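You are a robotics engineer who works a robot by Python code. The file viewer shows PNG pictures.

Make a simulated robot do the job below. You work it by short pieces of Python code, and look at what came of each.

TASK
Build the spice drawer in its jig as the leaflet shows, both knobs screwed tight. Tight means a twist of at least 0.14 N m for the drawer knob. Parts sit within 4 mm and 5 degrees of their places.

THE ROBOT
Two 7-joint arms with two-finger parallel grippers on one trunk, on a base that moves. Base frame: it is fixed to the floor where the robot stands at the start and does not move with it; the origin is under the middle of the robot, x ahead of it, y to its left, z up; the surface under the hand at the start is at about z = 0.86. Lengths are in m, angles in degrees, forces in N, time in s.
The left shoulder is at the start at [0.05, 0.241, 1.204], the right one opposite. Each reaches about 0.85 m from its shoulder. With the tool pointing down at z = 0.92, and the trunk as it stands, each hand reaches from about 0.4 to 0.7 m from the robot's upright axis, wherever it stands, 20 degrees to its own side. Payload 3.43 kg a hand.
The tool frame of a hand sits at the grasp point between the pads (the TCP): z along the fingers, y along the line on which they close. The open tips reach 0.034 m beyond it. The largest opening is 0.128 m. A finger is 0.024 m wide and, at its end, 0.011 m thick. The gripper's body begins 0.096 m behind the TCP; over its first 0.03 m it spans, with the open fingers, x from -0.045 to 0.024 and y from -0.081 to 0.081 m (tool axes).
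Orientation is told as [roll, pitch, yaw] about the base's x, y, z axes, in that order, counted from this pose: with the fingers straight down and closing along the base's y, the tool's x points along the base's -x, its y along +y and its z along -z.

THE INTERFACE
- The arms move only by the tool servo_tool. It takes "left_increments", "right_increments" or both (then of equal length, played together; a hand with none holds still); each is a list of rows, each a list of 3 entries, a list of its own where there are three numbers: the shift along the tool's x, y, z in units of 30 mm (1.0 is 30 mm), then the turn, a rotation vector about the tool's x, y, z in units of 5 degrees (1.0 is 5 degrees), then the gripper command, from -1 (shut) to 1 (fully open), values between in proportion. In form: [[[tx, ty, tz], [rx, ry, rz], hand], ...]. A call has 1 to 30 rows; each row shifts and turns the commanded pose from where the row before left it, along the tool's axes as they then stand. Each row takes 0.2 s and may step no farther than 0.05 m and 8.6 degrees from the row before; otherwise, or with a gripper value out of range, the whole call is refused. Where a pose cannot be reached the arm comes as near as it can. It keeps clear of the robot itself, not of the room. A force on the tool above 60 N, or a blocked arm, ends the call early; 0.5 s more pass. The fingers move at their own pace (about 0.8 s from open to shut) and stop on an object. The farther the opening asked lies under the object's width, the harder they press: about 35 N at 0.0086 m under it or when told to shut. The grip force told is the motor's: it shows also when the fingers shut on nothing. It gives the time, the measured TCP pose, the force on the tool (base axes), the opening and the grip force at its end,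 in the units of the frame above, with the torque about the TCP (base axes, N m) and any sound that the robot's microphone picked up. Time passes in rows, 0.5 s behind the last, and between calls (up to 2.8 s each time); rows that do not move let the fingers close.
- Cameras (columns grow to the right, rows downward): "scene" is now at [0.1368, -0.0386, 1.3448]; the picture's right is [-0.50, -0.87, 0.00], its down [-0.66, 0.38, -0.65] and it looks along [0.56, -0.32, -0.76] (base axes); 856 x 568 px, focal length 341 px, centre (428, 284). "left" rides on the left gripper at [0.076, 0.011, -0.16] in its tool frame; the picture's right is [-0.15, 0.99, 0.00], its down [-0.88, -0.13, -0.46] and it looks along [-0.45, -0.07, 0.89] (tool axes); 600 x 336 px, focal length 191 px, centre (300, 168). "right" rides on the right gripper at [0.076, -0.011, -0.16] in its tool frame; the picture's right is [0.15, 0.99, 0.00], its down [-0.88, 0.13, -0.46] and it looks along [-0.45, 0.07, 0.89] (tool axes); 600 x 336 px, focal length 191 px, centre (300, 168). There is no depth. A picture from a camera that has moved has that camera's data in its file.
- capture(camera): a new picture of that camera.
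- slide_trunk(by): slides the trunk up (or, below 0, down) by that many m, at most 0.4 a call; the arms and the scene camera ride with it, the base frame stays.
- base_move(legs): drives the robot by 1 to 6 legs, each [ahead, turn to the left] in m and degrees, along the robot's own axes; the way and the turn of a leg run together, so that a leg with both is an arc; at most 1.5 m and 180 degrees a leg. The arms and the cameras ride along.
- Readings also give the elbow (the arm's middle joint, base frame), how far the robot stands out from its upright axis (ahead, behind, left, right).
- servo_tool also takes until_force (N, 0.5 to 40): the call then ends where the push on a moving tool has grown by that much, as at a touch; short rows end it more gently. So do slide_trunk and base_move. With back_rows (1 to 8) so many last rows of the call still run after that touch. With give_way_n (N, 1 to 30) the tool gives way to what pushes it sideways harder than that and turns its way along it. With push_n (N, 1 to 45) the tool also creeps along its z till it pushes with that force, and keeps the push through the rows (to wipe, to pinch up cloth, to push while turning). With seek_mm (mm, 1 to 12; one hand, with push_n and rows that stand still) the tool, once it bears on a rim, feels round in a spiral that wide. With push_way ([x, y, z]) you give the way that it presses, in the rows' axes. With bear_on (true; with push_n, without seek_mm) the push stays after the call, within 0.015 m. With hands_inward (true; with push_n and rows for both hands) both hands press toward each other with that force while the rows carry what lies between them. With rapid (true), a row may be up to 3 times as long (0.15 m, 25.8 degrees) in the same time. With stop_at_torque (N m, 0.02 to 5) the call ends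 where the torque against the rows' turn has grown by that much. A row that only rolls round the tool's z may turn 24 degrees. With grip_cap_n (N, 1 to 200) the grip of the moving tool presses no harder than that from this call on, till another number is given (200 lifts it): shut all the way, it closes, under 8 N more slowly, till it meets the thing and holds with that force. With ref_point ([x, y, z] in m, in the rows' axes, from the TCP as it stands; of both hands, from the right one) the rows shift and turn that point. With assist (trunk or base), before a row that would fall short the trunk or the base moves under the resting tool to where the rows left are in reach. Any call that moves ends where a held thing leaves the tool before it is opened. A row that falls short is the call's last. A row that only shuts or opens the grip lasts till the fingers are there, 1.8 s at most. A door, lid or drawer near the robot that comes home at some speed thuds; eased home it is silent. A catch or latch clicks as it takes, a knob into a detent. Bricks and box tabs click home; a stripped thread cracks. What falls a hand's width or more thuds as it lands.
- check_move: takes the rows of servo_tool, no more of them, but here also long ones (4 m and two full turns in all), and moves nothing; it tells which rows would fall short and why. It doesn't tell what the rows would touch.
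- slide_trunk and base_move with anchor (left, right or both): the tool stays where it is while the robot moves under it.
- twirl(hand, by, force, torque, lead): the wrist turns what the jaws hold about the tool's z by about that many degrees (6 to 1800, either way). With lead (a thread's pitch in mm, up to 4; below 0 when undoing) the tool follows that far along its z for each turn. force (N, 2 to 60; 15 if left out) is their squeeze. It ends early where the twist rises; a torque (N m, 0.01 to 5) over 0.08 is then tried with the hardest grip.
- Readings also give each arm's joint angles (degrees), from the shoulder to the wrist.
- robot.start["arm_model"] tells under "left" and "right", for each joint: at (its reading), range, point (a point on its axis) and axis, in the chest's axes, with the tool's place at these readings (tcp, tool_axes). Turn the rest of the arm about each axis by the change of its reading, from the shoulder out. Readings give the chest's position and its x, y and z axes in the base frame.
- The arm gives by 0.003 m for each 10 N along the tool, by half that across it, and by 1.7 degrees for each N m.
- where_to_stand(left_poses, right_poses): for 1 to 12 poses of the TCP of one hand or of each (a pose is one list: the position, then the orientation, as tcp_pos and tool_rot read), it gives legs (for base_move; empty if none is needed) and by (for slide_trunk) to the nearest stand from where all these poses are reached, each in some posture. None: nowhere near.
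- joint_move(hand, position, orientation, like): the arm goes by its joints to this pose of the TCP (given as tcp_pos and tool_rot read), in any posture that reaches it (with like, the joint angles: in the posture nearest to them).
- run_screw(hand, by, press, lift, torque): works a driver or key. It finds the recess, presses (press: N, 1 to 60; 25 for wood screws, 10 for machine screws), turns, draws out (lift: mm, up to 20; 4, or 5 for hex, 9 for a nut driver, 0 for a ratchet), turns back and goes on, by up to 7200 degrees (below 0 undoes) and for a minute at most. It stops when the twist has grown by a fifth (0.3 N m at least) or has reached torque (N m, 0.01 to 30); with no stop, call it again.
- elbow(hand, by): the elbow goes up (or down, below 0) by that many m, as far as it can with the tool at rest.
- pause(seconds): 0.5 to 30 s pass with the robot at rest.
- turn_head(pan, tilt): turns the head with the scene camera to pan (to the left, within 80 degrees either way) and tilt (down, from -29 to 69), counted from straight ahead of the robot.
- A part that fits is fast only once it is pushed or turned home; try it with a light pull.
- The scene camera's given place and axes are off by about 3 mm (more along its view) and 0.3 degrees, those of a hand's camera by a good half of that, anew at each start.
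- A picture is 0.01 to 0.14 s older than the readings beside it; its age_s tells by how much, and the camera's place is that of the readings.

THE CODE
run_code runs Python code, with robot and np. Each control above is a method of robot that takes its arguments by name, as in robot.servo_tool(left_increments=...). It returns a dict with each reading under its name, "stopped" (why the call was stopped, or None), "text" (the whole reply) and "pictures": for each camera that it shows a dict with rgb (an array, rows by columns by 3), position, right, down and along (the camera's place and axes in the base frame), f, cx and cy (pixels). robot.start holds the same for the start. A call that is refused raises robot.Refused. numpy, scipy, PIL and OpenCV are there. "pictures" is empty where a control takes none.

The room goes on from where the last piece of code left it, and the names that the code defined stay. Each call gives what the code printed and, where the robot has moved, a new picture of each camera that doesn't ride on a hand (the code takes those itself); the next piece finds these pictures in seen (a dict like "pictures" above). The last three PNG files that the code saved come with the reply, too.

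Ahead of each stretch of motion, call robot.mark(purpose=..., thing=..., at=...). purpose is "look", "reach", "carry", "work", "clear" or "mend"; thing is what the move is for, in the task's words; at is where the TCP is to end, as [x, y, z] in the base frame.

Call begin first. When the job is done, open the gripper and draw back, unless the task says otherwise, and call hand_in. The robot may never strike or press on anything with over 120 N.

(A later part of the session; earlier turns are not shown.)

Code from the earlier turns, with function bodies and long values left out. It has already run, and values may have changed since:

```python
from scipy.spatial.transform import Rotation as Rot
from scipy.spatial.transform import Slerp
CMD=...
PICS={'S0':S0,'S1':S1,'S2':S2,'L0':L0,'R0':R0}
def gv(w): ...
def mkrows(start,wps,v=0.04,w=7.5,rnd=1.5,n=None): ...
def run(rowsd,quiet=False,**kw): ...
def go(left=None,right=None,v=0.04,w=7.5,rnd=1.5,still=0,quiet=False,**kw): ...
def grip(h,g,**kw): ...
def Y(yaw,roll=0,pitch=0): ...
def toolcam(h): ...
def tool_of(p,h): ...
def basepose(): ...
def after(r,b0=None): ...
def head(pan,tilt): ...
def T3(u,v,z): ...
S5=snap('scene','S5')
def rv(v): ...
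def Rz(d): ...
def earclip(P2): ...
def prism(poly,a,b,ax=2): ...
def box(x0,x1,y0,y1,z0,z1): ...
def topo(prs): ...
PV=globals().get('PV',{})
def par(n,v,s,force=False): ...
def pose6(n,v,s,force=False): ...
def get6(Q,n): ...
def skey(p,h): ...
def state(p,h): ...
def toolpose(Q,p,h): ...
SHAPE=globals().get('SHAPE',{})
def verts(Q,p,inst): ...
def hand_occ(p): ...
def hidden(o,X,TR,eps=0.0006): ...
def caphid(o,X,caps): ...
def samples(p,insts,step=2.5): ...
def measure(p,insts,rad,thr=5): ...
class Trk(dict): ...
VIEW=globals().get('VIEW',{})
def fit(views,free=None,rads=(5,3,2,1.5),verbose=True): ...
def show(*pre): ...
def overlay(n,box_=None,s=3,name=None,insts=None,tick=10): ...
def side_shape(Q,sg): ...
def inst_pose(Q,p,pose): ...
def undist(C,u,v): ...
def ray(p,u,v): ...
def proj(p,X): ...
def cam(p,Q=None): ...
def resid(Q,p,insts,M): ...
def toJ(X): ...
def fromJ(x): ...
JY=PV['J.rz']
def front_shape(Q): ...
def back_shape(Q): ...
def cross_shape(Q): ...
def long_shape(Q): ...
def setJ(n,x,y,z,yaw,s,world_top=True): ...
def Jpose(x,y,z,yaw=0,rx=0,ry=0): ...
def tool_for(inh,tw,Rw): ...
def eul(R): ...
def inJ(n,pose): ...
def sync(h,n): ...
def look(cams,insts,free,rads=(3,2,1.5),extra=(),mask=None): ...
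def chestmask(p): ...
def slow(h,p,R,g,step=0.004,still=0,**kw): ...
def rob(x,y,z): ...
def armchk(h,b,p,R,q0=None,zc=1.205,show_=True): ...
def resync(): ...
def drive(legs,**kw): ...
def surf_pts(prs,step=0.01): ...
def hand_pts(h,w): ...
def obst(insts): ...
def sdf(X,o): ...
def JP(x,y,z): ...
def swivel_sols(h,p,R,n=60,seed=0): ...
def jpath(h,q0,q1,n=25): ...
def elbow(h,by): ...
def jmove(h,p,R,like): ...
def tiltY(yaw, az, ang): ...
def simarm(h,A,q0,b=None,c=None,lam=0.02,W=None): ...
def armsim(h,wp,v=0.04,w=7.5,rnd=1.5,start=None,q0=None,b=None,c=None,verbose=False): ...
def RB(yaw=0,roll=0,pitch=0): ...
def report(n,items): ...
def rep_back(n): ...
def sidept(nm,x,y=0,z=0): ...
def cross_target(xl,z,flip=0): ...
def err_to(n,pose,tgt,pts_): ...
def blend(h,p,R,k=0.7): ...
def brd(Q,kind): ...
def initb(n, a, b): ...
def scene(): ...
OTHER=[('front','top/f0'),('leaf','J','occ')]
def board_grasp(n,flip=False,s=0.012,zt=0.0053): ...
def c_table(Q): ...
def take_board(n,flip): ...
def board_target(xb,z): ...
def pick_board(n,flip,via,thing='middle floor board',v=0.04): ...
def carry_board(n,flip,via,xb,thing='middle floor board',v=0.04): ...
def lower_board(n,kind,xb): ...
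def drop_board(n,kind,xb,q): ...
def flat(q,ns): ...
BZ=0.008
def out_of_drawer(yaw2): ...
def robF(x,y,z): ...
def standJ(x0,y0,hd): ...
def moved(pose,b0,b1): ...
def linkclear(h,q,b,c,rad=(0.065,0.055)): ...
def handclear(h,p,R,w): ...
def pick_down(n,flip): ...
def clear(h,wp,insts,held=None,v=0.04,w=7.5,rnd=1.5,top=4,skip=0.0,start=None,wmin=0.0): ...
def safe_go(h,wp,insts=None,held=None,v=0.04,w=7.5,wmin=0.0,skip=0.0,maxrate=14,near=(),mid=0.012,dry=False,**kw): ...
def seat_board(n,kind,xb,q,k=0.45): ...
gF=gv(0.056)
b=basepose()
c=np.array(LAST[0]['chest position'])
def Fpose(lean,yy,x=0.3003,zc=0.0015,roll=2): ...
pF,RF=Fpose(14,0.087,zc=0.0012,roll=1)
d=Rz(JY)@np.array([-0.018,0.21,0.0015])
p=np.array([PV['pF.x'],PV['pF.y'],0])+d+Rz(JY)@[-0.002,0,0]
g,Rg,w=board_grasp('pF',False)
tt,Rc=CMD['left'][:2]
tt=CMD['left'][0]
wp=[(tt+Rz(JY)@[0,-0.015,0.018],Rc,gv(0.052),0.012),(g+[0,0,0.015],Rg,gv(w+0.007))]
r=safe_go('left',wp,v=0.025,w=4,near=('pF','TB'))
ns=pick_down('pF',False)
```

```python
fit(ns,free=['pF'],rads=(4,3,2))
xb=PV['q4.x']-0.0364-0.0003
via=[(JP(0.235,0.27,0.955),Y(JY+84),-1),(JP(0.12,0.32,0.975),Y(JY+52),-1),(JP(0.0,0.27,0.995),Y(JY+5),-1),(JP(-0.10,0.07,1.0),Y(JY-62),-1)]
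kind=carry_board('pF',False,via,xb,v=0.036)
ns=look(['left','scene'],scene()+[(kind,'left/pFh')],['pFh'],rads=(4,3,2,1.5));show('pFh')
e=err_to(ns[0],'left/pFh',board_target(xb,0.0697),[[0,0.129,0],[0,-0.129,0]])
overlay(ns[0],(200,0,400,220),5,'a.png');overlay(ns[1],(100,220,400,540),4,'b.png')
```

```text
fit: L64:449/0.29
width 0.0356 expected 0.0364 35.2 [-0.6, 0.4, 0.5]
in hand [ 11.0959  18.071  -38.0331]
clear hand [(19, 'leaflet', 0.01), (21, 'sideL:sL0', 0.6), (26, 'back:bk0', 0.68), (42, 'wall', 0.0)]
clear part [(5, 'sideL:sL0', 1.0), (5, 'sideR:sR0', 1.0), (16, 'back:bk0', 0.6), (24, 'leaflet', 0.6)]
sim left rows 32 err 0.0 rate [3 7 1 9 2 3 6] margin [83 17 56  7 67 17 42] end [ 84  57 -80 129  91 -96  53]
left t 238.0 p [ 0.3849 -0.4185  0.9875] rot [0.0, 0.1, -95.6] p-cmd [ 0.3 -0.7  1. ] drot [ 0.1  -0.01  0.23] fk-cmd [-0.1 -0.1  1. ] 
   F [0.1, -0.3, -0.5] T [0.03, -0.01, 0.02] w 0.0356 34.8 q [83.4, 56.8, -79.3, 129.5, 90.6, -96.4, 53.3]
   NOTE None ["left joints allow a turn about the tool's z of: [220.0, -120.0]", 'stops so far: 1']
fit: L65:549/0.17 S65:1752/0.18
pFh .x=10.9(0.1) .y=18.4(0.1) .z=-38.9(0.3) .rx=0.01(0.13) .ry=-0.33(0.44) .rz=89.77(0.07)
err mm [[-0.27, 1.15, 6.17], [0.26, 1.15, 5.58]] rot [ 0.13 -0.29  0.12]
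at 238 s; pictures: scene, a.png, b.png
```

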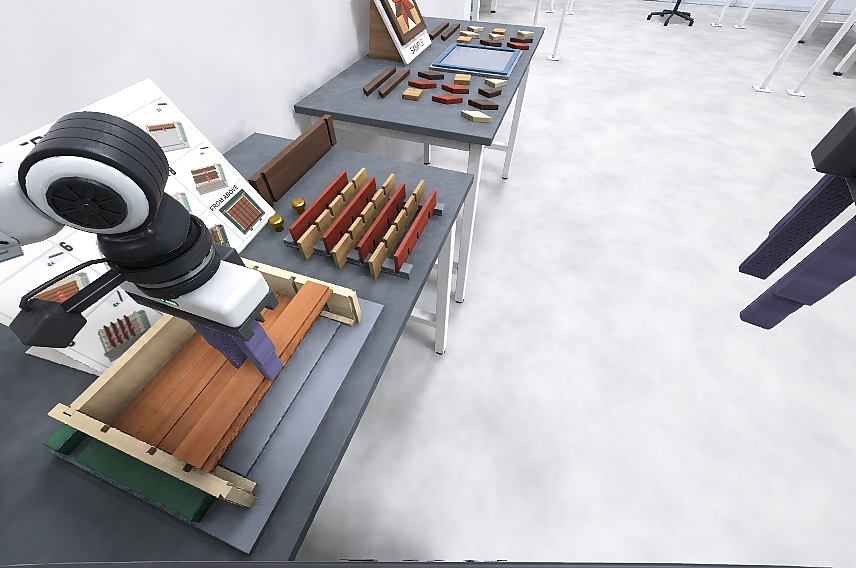

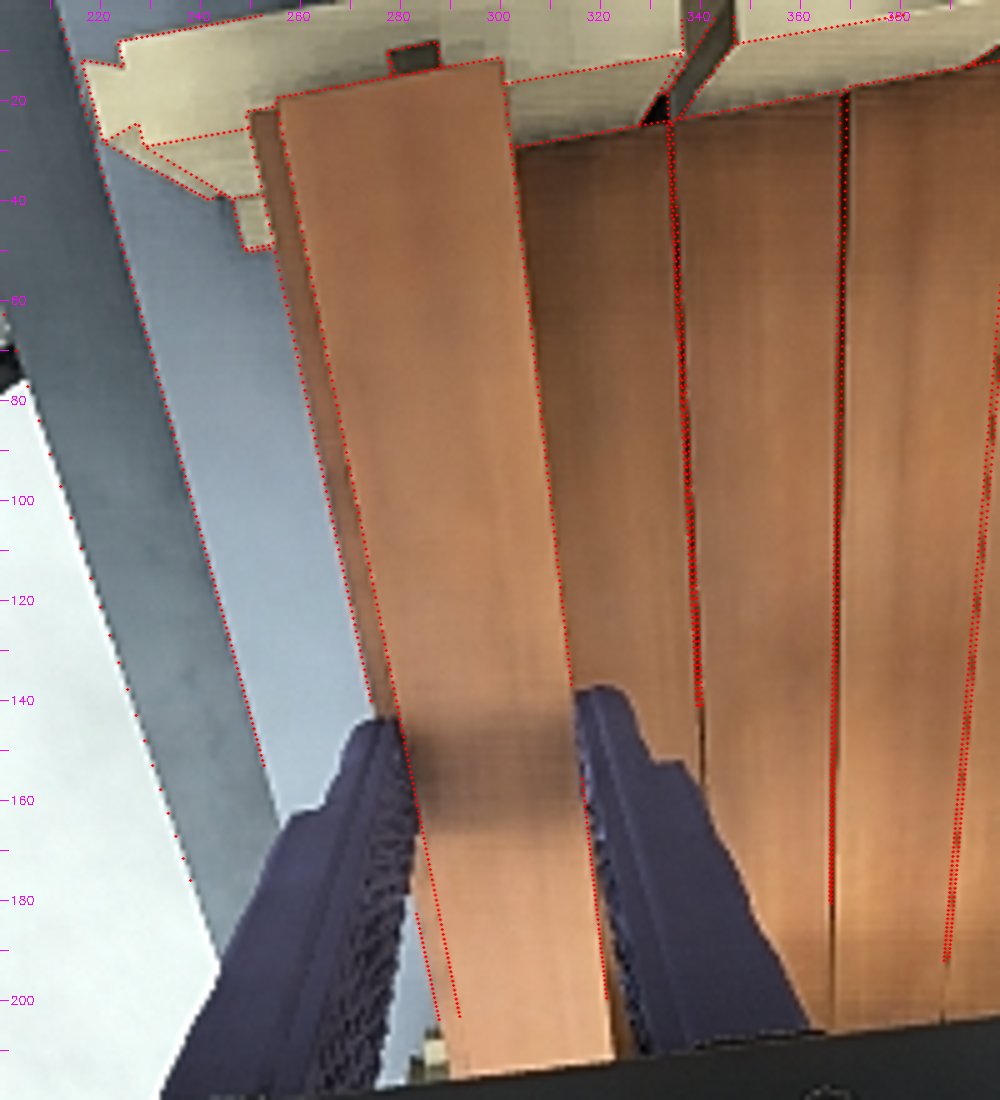

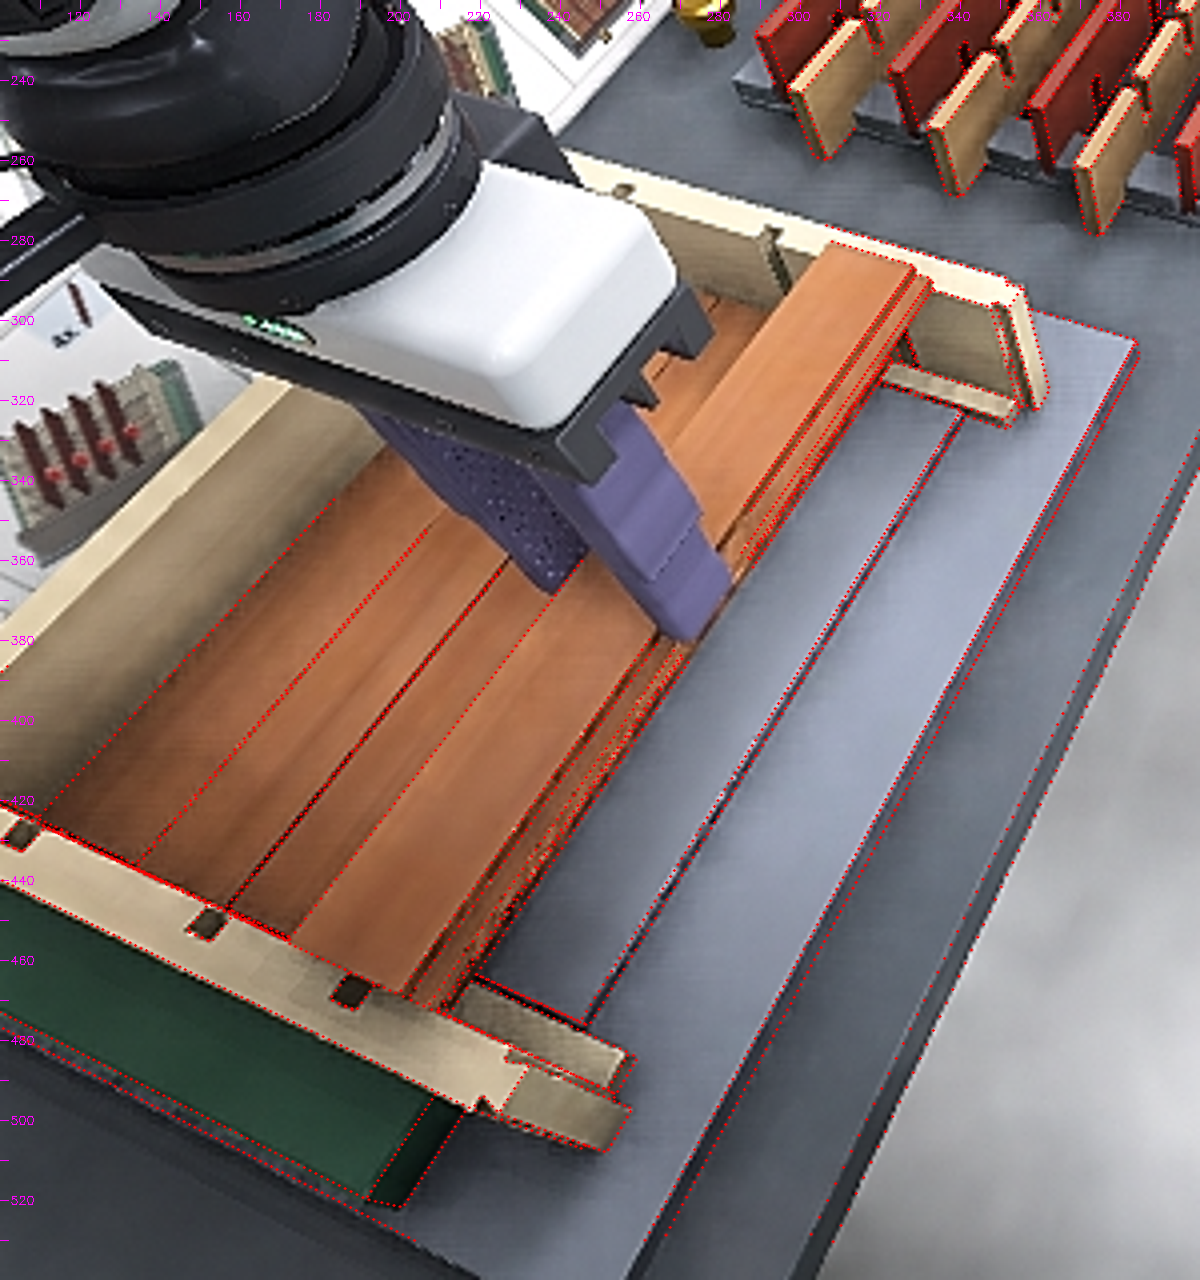

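```python
def lower2(n,kind,xb,k=0.6):
    p1,R1=blend('left',*tool_for(n+'h',*board_target(xb,0.0697+0.002)),k)
    p2=p1-[0,0,0.0697+0.002-(BZ+0.005+0.005)]
    rows=mkrows(CMD['left'],[(p1,R1,-1,0.002),(p1-[0,0,0.006],R1,-1,0.003),(p2,R1,-1,0.005)],rnd=0)
    r=run({'left':rows},until_force=2,quiet=True)
    n2=look(['left','scene'],scene()+[(kind,'left/'+n+'h')],[n+'h'],rads=(3,2,1.5));sync('left',n2[0]);show(n+'h')
    e=err_to(n2[0],'left/'+n+'h',board_target(xb,BZ+0.005),[[0,0.129,0],[0,-0.129,0]])
    return n2,e
sync('left',ns[0])
n2,e=lower2('pF',kind,xb);overlay(n2[0],(200,0,400,220),5,'a.png')
```

```text
sync left true-cmd [-0.09  0.8   0.85] [0.12 0.03 0.35]
fit: L66:535/0.21 S66:1694/0.17
sync left true-cmd [ 0.35 -0.66  0.44] [ 0.08 -0.2  -0.38]
pFh .x=10.9(0.1) .y=18.4(0.1) .z=-38.9(0.3) .rx=0.05(0.22) .ry=0.22(0.67) .rz=89.84(0.08)
err mm [[1.1, -0.18, 5.93], [-0.09, -0.17, 5.07]] rot [ 0.19  0.24 -0.26]
at 241 s; pictures: scene, a.png
```

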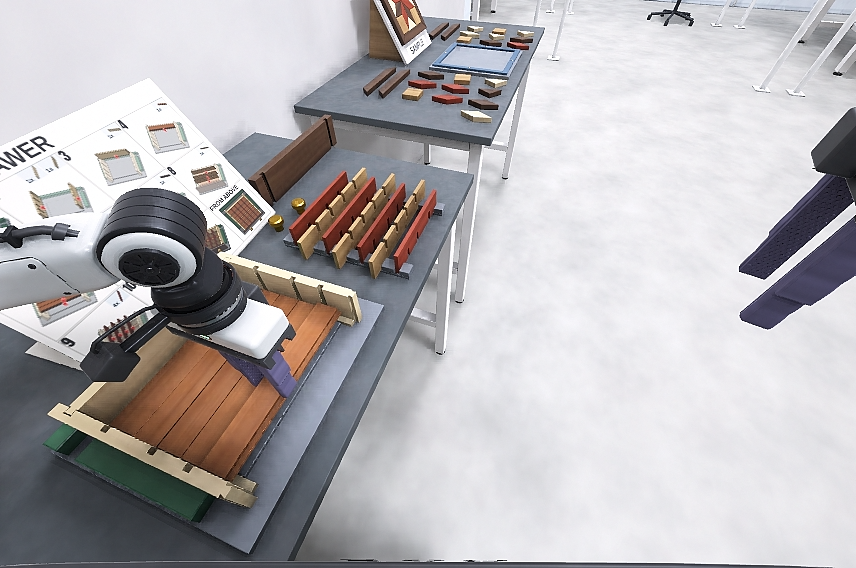

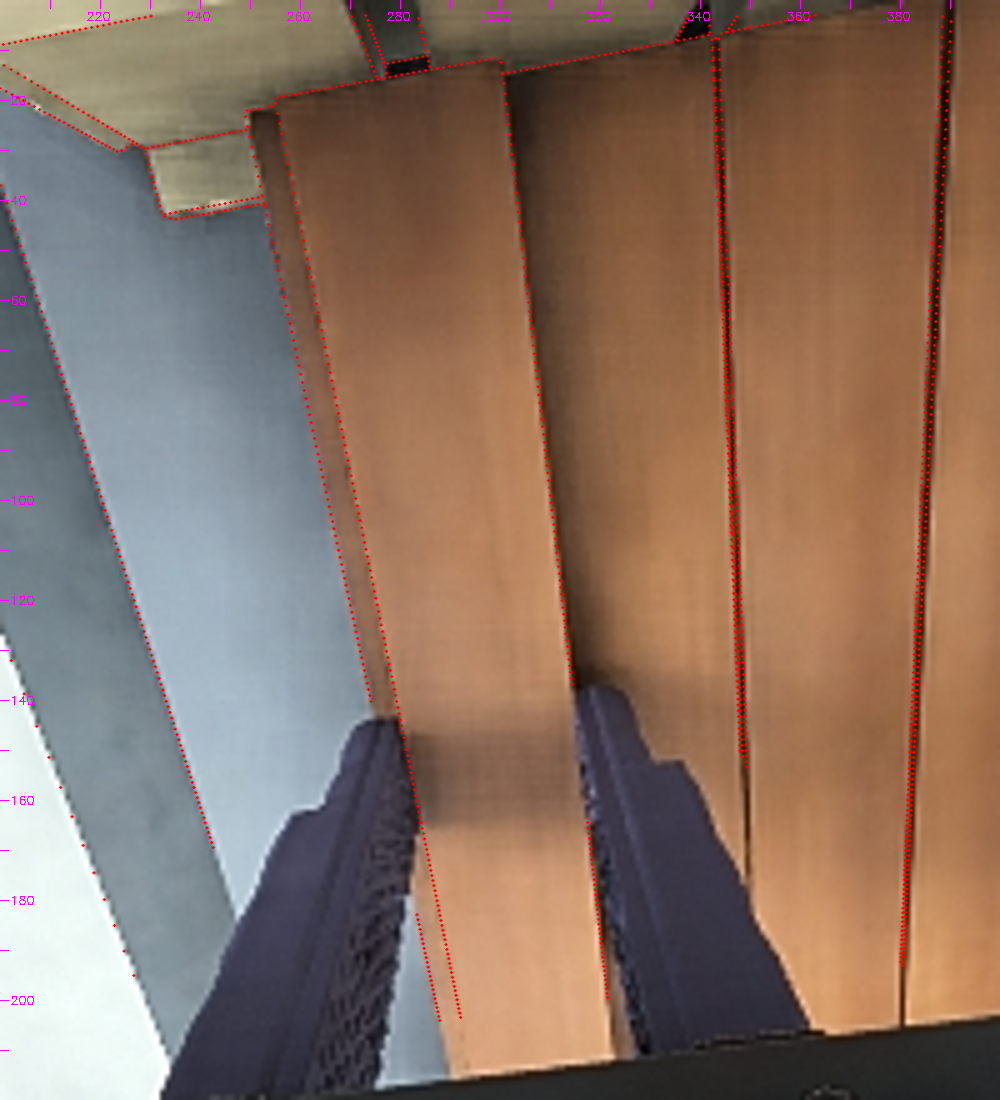

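```python
e=seat_board('pF',kind,xb-0.0003,'q5',k=0.65);e[:,0]-=0.3
if e[0,0]<0.15 and e[1,0]<0.4 and e[:,0].min()>-1.8 and abs(e[:,2]).max()<2:
    robot.mark(purpose='clear',thing='middle floor board',at=CMD['left'][0].tolist())
    ns=drop_board('pF',kind,xb+e[:,0].mean()/1e3,'q5');overlay(ns[1],(100,220,400,540),4,'b.png')
```

```text
left t 243.0 p [ 0.3838 -0.4195  0.9246] rot [0.1, 0.1, -95.9] p-cmd [-0.5 -1.5  1.9] drot [ 0.09  0.03 -0.14] fk-cmd [-0.6 -0.6  1.5] 
   F [0.6, 0.5, 0.6] T [-0.04, 0.0, 0.03] w 0.0356 34.8 q [75.5, 56.6, -84.1, 128.6, 80.0, -90.2, 52.0]
   NOTE stopped in row 7 (left hand): the force on the tool changed by as much as was asked; the commanded pose now lies on the row's line, as far along as the tool got ["left joints allow a turn about the tool's z of: [220.0, -120.0]", 'stops so far: 1', "stopped in row 7 (left hand): the force on the tool changed by as much as was asked; the commanded pose now lies on the row's line, as far along as the tool got"]
[0.6, 0.5, 0.6]
fit: L67:532/0.23 S67:1707/0.17
sync left true-cmd [-0.38  1.71 -0.34] [ 0.01  0.1  -0.09]
err mm [[0.01, 0.09, -0.14], [-1.44, 0.1, -0.86]] rot [ 0.16  0.22 -0.32]
[-0.2, -0.6, -0.1] 0.0426 []
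fit: L68:481/0.23 S68:1663/0.17
sync left true-cmd [-0.19  0.03  0.02] [ 0.03 -0.04  0.49]
q5 .x=-187.3(0.2) .y=0.5(0.3) .z=7.5(0.8) .rx=0.08(0.39) .ry=-0.01(1.17) .rz=0.17(0.14)
at 244 s; pictures: scene, a.png, b.png
```

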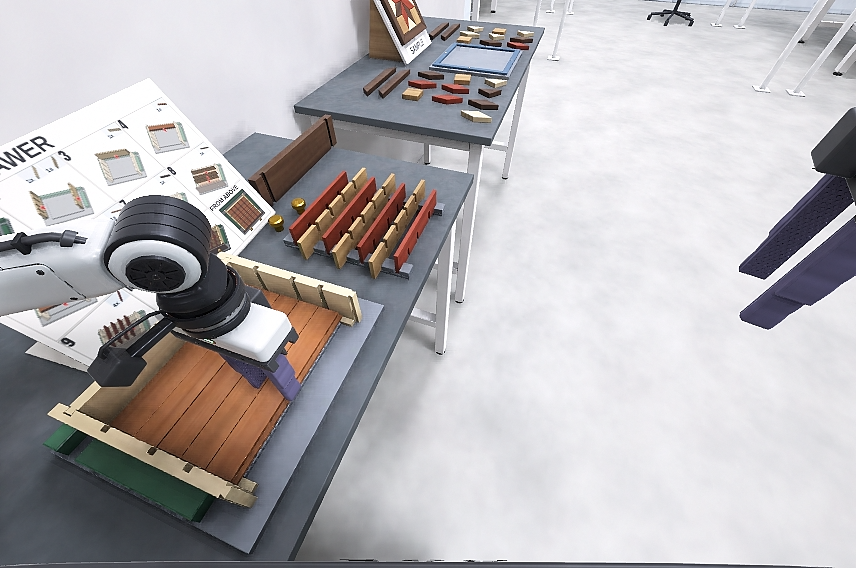

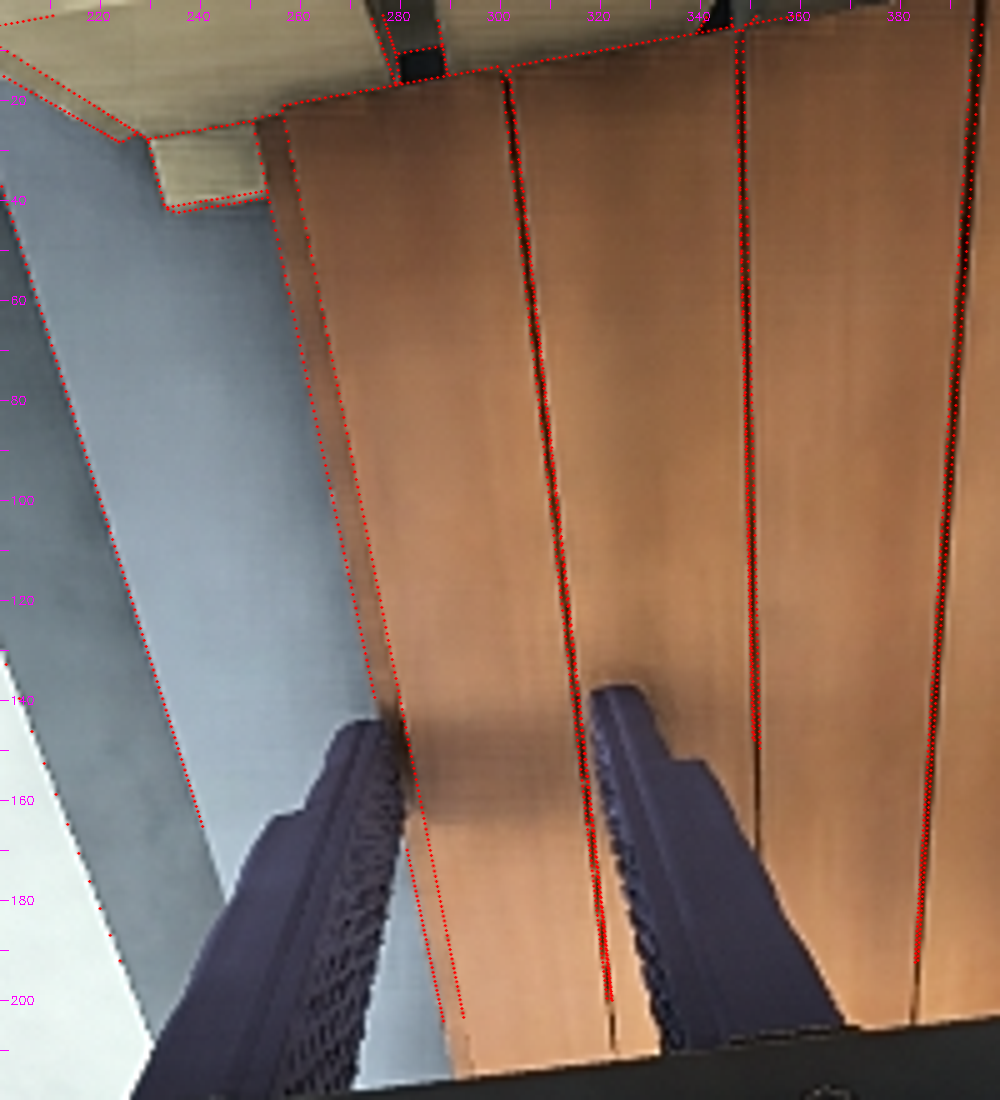

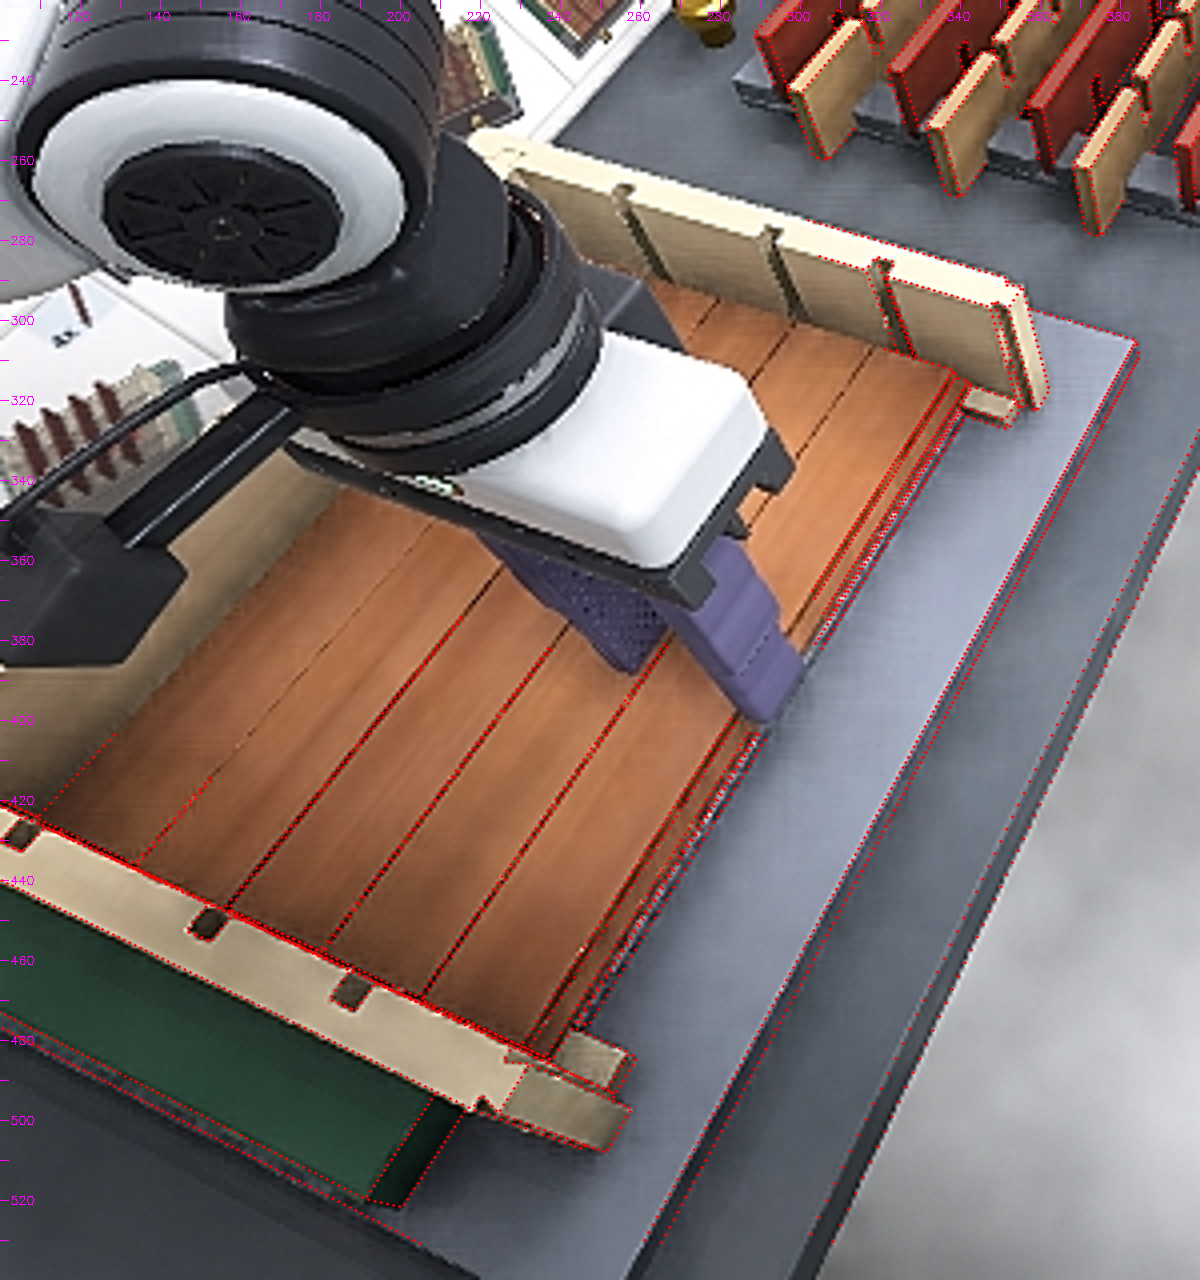

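```python
pose6('q5',[-0.1873,0.0003,0.008,0,0,0.1],[.002,.001,0,0,0,.5],True)
for k,v,s in[('k.dx',0.175,.01),('k.dz',0.257,.01),('k.hw',0.214,.008),('k.fb',0.192,.005),('k.t',0.003,.0005)]: par(k,v,s,True)
SHAPE['card']=lambda Q:[prism([(0,0),(0,0.002),(Q['k.dx'],Q['k.dz']),(Q['k.dx']+.0025,Q['k.dz']-.0017),(0.004,0.002),(Q['k.fb'],0.002),(Q['k.fb'],0)],-Q['k.hw'],Q['k.hw'],1)]
pose6('K1',[0.046,-0.134,-0.0124,0,0,3.7],[.006,.006,0,0,0,1],True);pose6('K0',[0.054,-0.013,-0.0124,0,0,0],[.006,.006,0,0,0,1.5],True)
old={n:VIEW[n] for n in('S50','S51','L51','S60','L60','L63','L61','S64' if 'S64' in PICS else 'S65','L54')}
for n in old: VIEW[n]=[i for i in old[n] if i[0]!='leaf']+[('card','J/K0' if n in('S50','S51','L51') else 'J/K1')]
fit(list(old),free=['K0','K1','k.dx','k.dz','k.hw','k.fb'],rads=(6,4,3,2));show('K0');show('K1');show('k')
overlay('S60',(0,50,320,400),3,'a.png');overlay('S50',(290,70,610,300),3,'b.png');overlay('L60',None,2,'c.png')
```

```text
fit: S50:2880/0.21 S51:1888/0.21 L51:593/0.21 S60:2177/0.17 L60:344/0.51 L63:728/0.22 L61:344/0.25 S65:1815/0.18 L54:764/0.21
K0 .x=55.1(0.5) .y=-10.5(0.2) .z=-12.4(0.0) .rx=0.00(0.00) .ry=0.00(0.00) .rz=0.59(0.10)
K1 .x=42.4(0.2) .y=-131.5(0.2) .z=-12.4(0.0) .rx=0.00(0.00) .ry=0.00(0.00) .rz=4.06(0.04)
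k .dx=152.8(0.6) .dz=265.7(0.2) .hw=210.0(0.2) .fb=194.7(0.3) .t=3.0(0.0)
at 244 s; pictures: a.png, b.png, c.png
```

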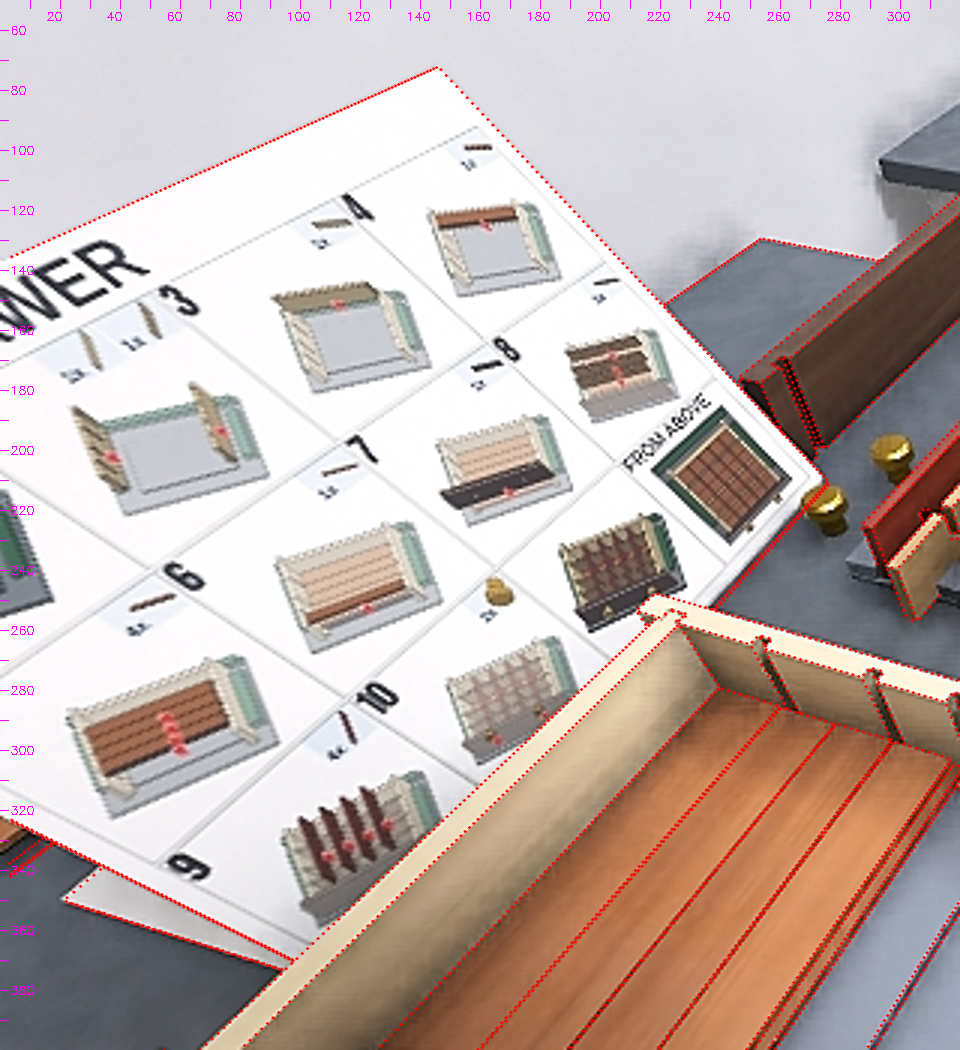

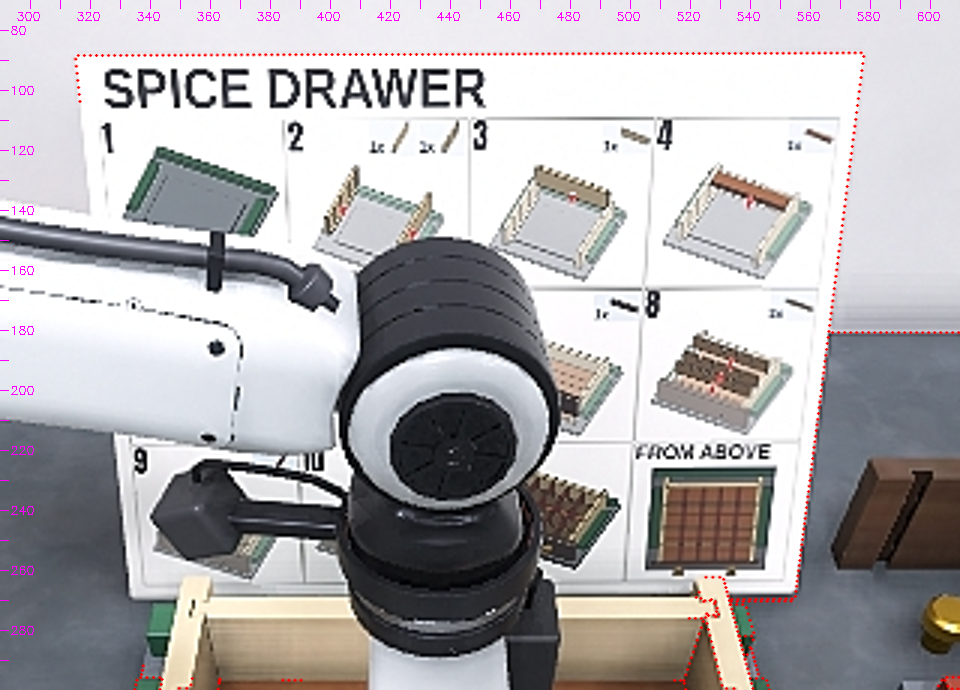

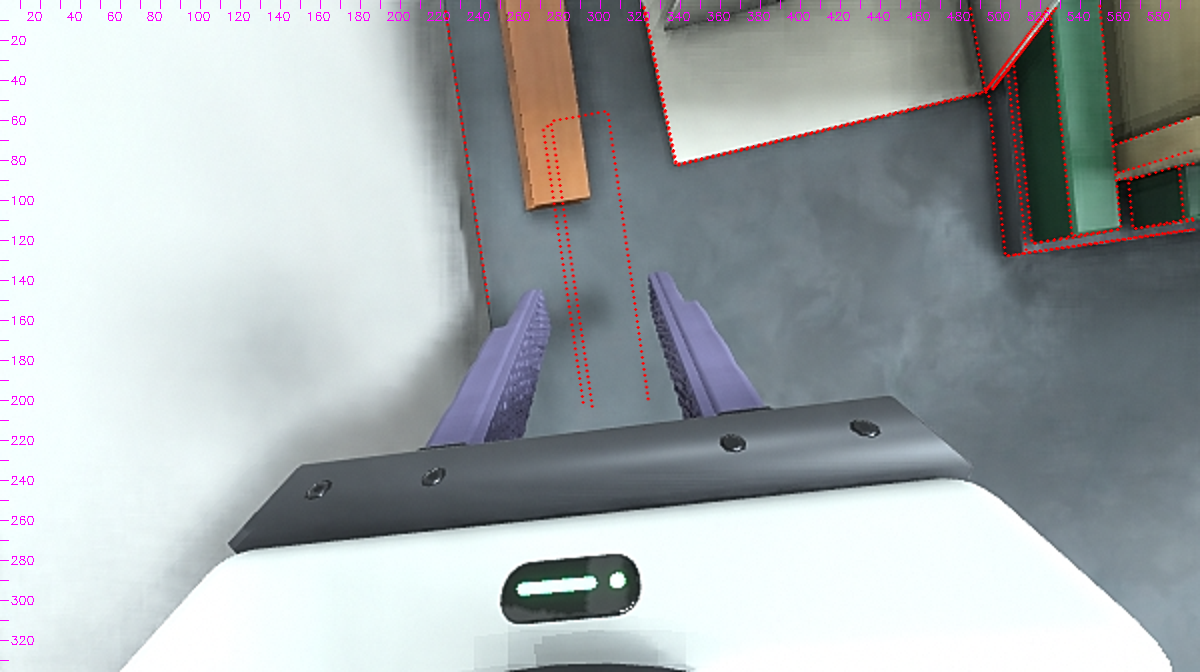

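```python
LEAF=['K1'];OTHER[:]=[('front','top/f0'),('card','J/K1')]
def obst(insts):
    O={};p=PICS['S5']
    for inst in insts:
        if inst[0] in('leaf','card'): continue
        t,R=inst_pose(PV,p,inst[1])
        for i,(V,_) in enumerate(SHAPE[inst[0]](PV)):
            lo,hi=V.min(0),V.max(0);O[inst[0]+':'+inst[1].split('/')[-1]+str(i)]=(t+R@((lo+hi)/2),R,(hi-lo)/2)
    t,R=get6(PV,'J');O['wall']=(t+R@[0.487,0,0],R,np.array([.1,3,2]))
    t,R=inst_pose(PV,p,'J/'+LEAF[0]);d=np.array([PV['k.dx'],0,PV['k.dz']])
    O['leaflet']=(t+R@(d/2),R@rv([0,np.degrees(np.arctan2(d[0],d[2])),0]),np.array([.003,PV['k.hw'],np.linalg.norm(d)/2]))
    O['lfoot']=(t+R@[PV['k.fb']/2,0,0],R,np.array([PV['k.fb']/2,PV['k.hw'],.002]))
    return O
def pinch(K,al=50,s=0.13,deep=0.0):
    t,R=inst_pose(PV,S5,'J/'+K);u=np.array([0.5,0,0.866]);y=np.array([0,1.,0]);a=np.radians(al)
    z=-y*np.sin(a)-u*np.cos(a);x=u*np.sin(a)-y*np.cos(a);Rt=R@np.c_[x,np.cross(z,x),z]
    return t+R@(u*s+y*PV['k.hw']+[0.002,0,0]+z*deep),Rt
g0=CMD['left'][2];tt,Rc=CMD['left'][:2];gK=gv(0.04)
for al in(40,50,60):
    p1,R1=pinch('K1',al);p0,R0=pinch('K0',al);print(al,np.round(toJ(p1),3),np.round(toJ(p0),3))
    pre=p1-0.07*R1[:,2]
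    Rm=Slerp([0,1],Rot.from_matrix([Y(JY+10),R1]))(0.55).as_matrix()
    wp=[(tt+[0,0,0.035],Rc,g0,0.016),(JP(-0.16,0.05,1.0),Y(JY-72),g0),(JP(-0.01,0.19,1.01),Y(JY),g0),(JP(0.085,0.19,1.005),Rm,gK),(pre,R1,gK),(p1,R1,gK),(p0,R0,gK),(p0-0.06*R0[:,2],R0,gK)]
    clear('left',wp[:5],scene(),skip=0.1);Q=armsim('left',wp,v=0.036)
    print([linkclear('left',q[:7],b,c)[0]['leaflet'] for q in Q[::12]])
```

```text
40 [0.094 0.083 0.1  ] [0.12 0.2  0.1 ]
clear hand [(20, 'leaflet', 1.0), (27, 'sideL:sL0', 0.2), (32, 'back:bk0', 0.36), (37, 'brd:q40', 0.0)]
sim left rows 38 err 0.0 rate [2 6 4 5 3 6 5] margin [85 31 45  7 19 18 34] end [ 84 116 -96  72 144 -86 122]
[130, 136, 186, 215, 207, 181, 139, 124, 137, 144, 142, 135, 231]
50 [0.094 0.083 0.1  ] [0.12 0.2  0.1 ]
clear hand [(25, 'leaflet', 1.0), (27, 'sideL:sL0', 0.19), (32, 'back:bk0', 0.35), (38, 'brd:q40', 0.0)]
sim left rows 38 err 0.0 rate [2 6 4 5 4 6 4] margin [79 26 37  7 13 18 41] end [  90  121 -103   75  151  -82  117]
[130, 136, 186, 215, 207, 181, 141, 132, 153, 168, 179, 144, 242]
60 [0.094 0.083 0.1  ] [0.12 0.2  0.1 ]
clear hand [(27, 'sideL:sL0', 0.19), (29, 'leaflet', 1.0), (32, 'back:bk0', 0.34), (39, 'brd:q40', 0.0)]
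sim left rows 39 err 0.0 rate [2 6 4 5 4 7 4] margin [71 21 29  7  7 18 50] end [  96  126 -110   76  157  -78  111]
[130, 136, 186, 215, 207, 181, 144, 140, 166, 189, 206, 164, 243, 316]
at 244 s; pictures: none, as the robot has not moved
```

```python
p1,R1=pinch('K1',47,0.115);p0,R0=pinch('K0',47,0.115)
X=hand_pts('left',0.04);X=X[X[:,2]<-0.06];O=obst(scene());print({k:round(float(sdf(X@R1.T+p1,O[k]).min())*1e3) for k in O if sdf(X@R1.T+p1,O[k]).min()<0.06})
pre=p1-0.05*R1[:,2];Rm=Slerp([0,1],Rot.from_matrix([Y(JY+10),R1]))(0.6).as_matrix()
wp=[(tt+[0,0,0.035],Rc,g0,0.016),(JP(-0.16,0.05,1.0),Y(JY-72),g0),(JP(-0.01,0.19,1.01),Y(JY),g0),(JP(0.085,0.185,1.0),Rm,gK),(pre-0.015*R1[:,2],R1,gK),(pre,R1,gK,0.015)]
robot.mark(purpose='mend',thing='leaflet',at=p1.tolist())
r=safe_go('left',wp,skip=0.1,v=0.036)
ns=look(['left','scene'],scene(),['K1']);sync('left',ns[0]);show('K1');overlay(ns[0],None,2,'a.png')
```

```text
{'leaflet': 38}
clear hand [(15, 'leaflet', 1.0), (27, 'sideL:sL0', 0.19), (32, 'back:bk0', 0.34), (39, 'brd:q40', 0.0)]
sim left rows 32 err 0.0 rate [2 6 2 4 4 4 4] margin [82 31 44  7 17 18 40] end [  88  115 -103   92  147  -59  132]
left t 251.3 p [ 0.6996 -0.3416  0.9881] rot [40.7, 39.5, 116.7] p-cmd [-0.1 -0.8 -1.4] drot [-0.34  0.22 -0.02] fk-cmd [ 0.1 -0.7 -1.7] 
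   F [-0.5, 0.2, -0.1] T [-0.01, 0.01, 0.03] w 0.0405 0.1 q [86.9, 114.2, -102.9, 92.0, 147.9, -59.0, 131.1]
   NOTE None ["left joints allow a turn about the tool's z of: [320.0, -50.0]", 'stops so far: 1']
fit: L69:852/0.27 S69:2182/0.18
sync left true-cmd [ 0.2  -0.59 -0.94] [-0.18  0.31  0.09]
K1 .x=42.8(0.2) .y=-131.6(0.3) .z=-12.4(0.0) .rx=0.00(0.00) .ry=0.00(0.00) .rz=4.12(0.05)
at 251 s; pictures: scene, a.png
```

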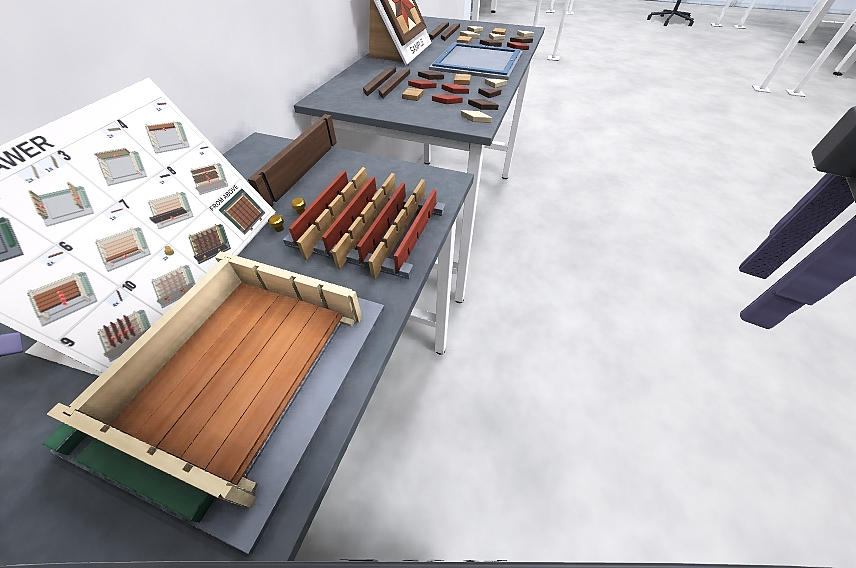

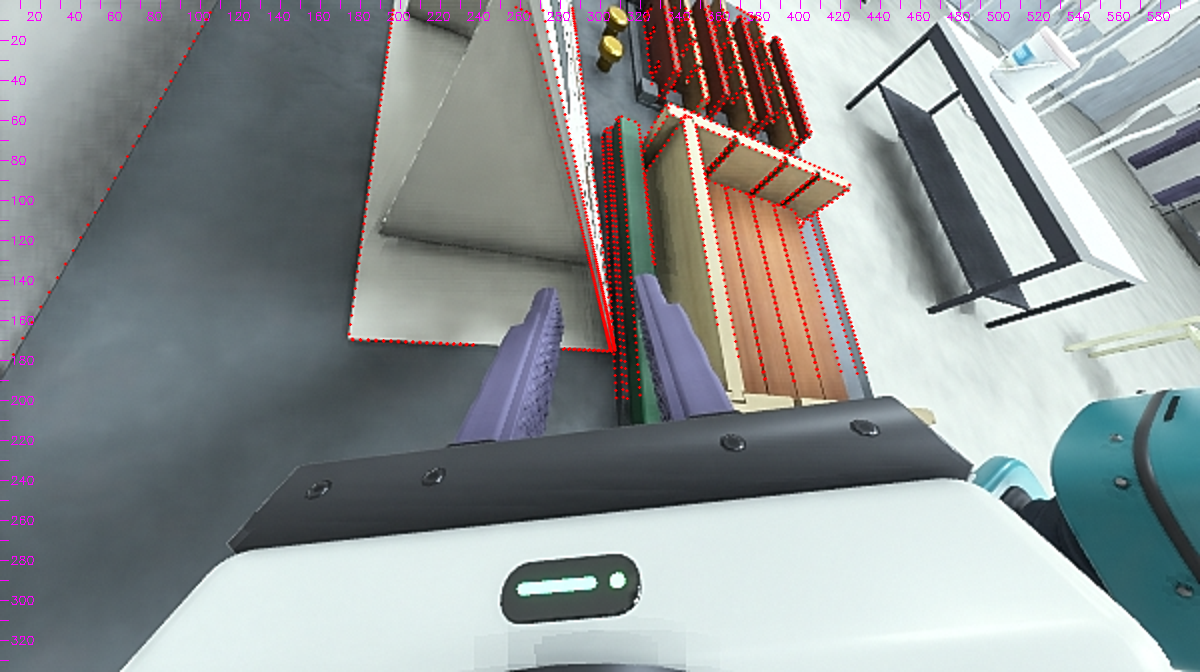

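```python
p1,R1=pinch('K1',47,0.115);p0,R0=pinch('K0',47,0.115)
r=go(left=[(p1-0.012*R1[:,2],R1,gv(0.022),0.016),(p1,R1,gv(0.014),0.008)],rnd=0.6,quiet=True);print(r['left_force'],r['stopped'])
r=grip('left',-1,quiet=True);print(r['left_grip_width'],r['left_force'],r['left_ft_torque'])
assert r['left_grip_width']<0.006 and np.linalg.norm(r['left_force'])<8
robot.mark(purpose='mend',thing='leaflet',at=p0.tolist())
r=go(left=[(p0,R0,-1)],v=0.012,rnd=1.5)
pose6('K1',[PV['K0.x'],PV['K0.y'],-0.0124,0,0,PV['K0.rz']],[.006,.006,0,0,0,1.5],True)
ns=look(['left','scene'],scene(),['K1'],rads=(6,4,3,2));show('K1');show('K0');overlay(ns[0],None,2,'a.png');overlay(ns[1],(0,50,450,500),2,'b.png')
```

```text
[-0.3, 0.7, -0.2] None
0.0027 [-1.0, -0.7, 1.8] [-0.01, -0.05, 0.03]
left t 256.3 p [ 0.7186 -0.2634  0.9598] rot [40.2, 39.4, 113.0] p-cmd [-0.4 -1.3 -0.2] drot [-0.08 -0.08  0.07] fk-cmd [ 0.5 -2.6  0.1] 
   F [0.3, -0.4, 0.8] T [-0.09, 0.02, -0.01] w 0.0027 35.0 q [92.4, 118.9, -110.5, 82.9, 148.3, -71.1, 118.7]
   NOTE None ["left joints allow a turn about the tool's z of: [310.0, -60.0]", 'stops so far: 1']
fit: L70:971/0.30 S70:2240/0.21
K1 .x=56.4(0.1) .y=-11.6(0.1) .z=-12.4(0.0) .rx=0.00(0.00) .ry=0.00(0.00) .rz=0.52(0.04)
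K0 .x=55.1(0.5) .y=-10.5(0.2) .z=-12.4(0.0) .rx=0.00(0.00) .ry=0.00(0.00) .rz=0.59(0.10)
at 256 s; pictures: scene, a.png, b.png
```

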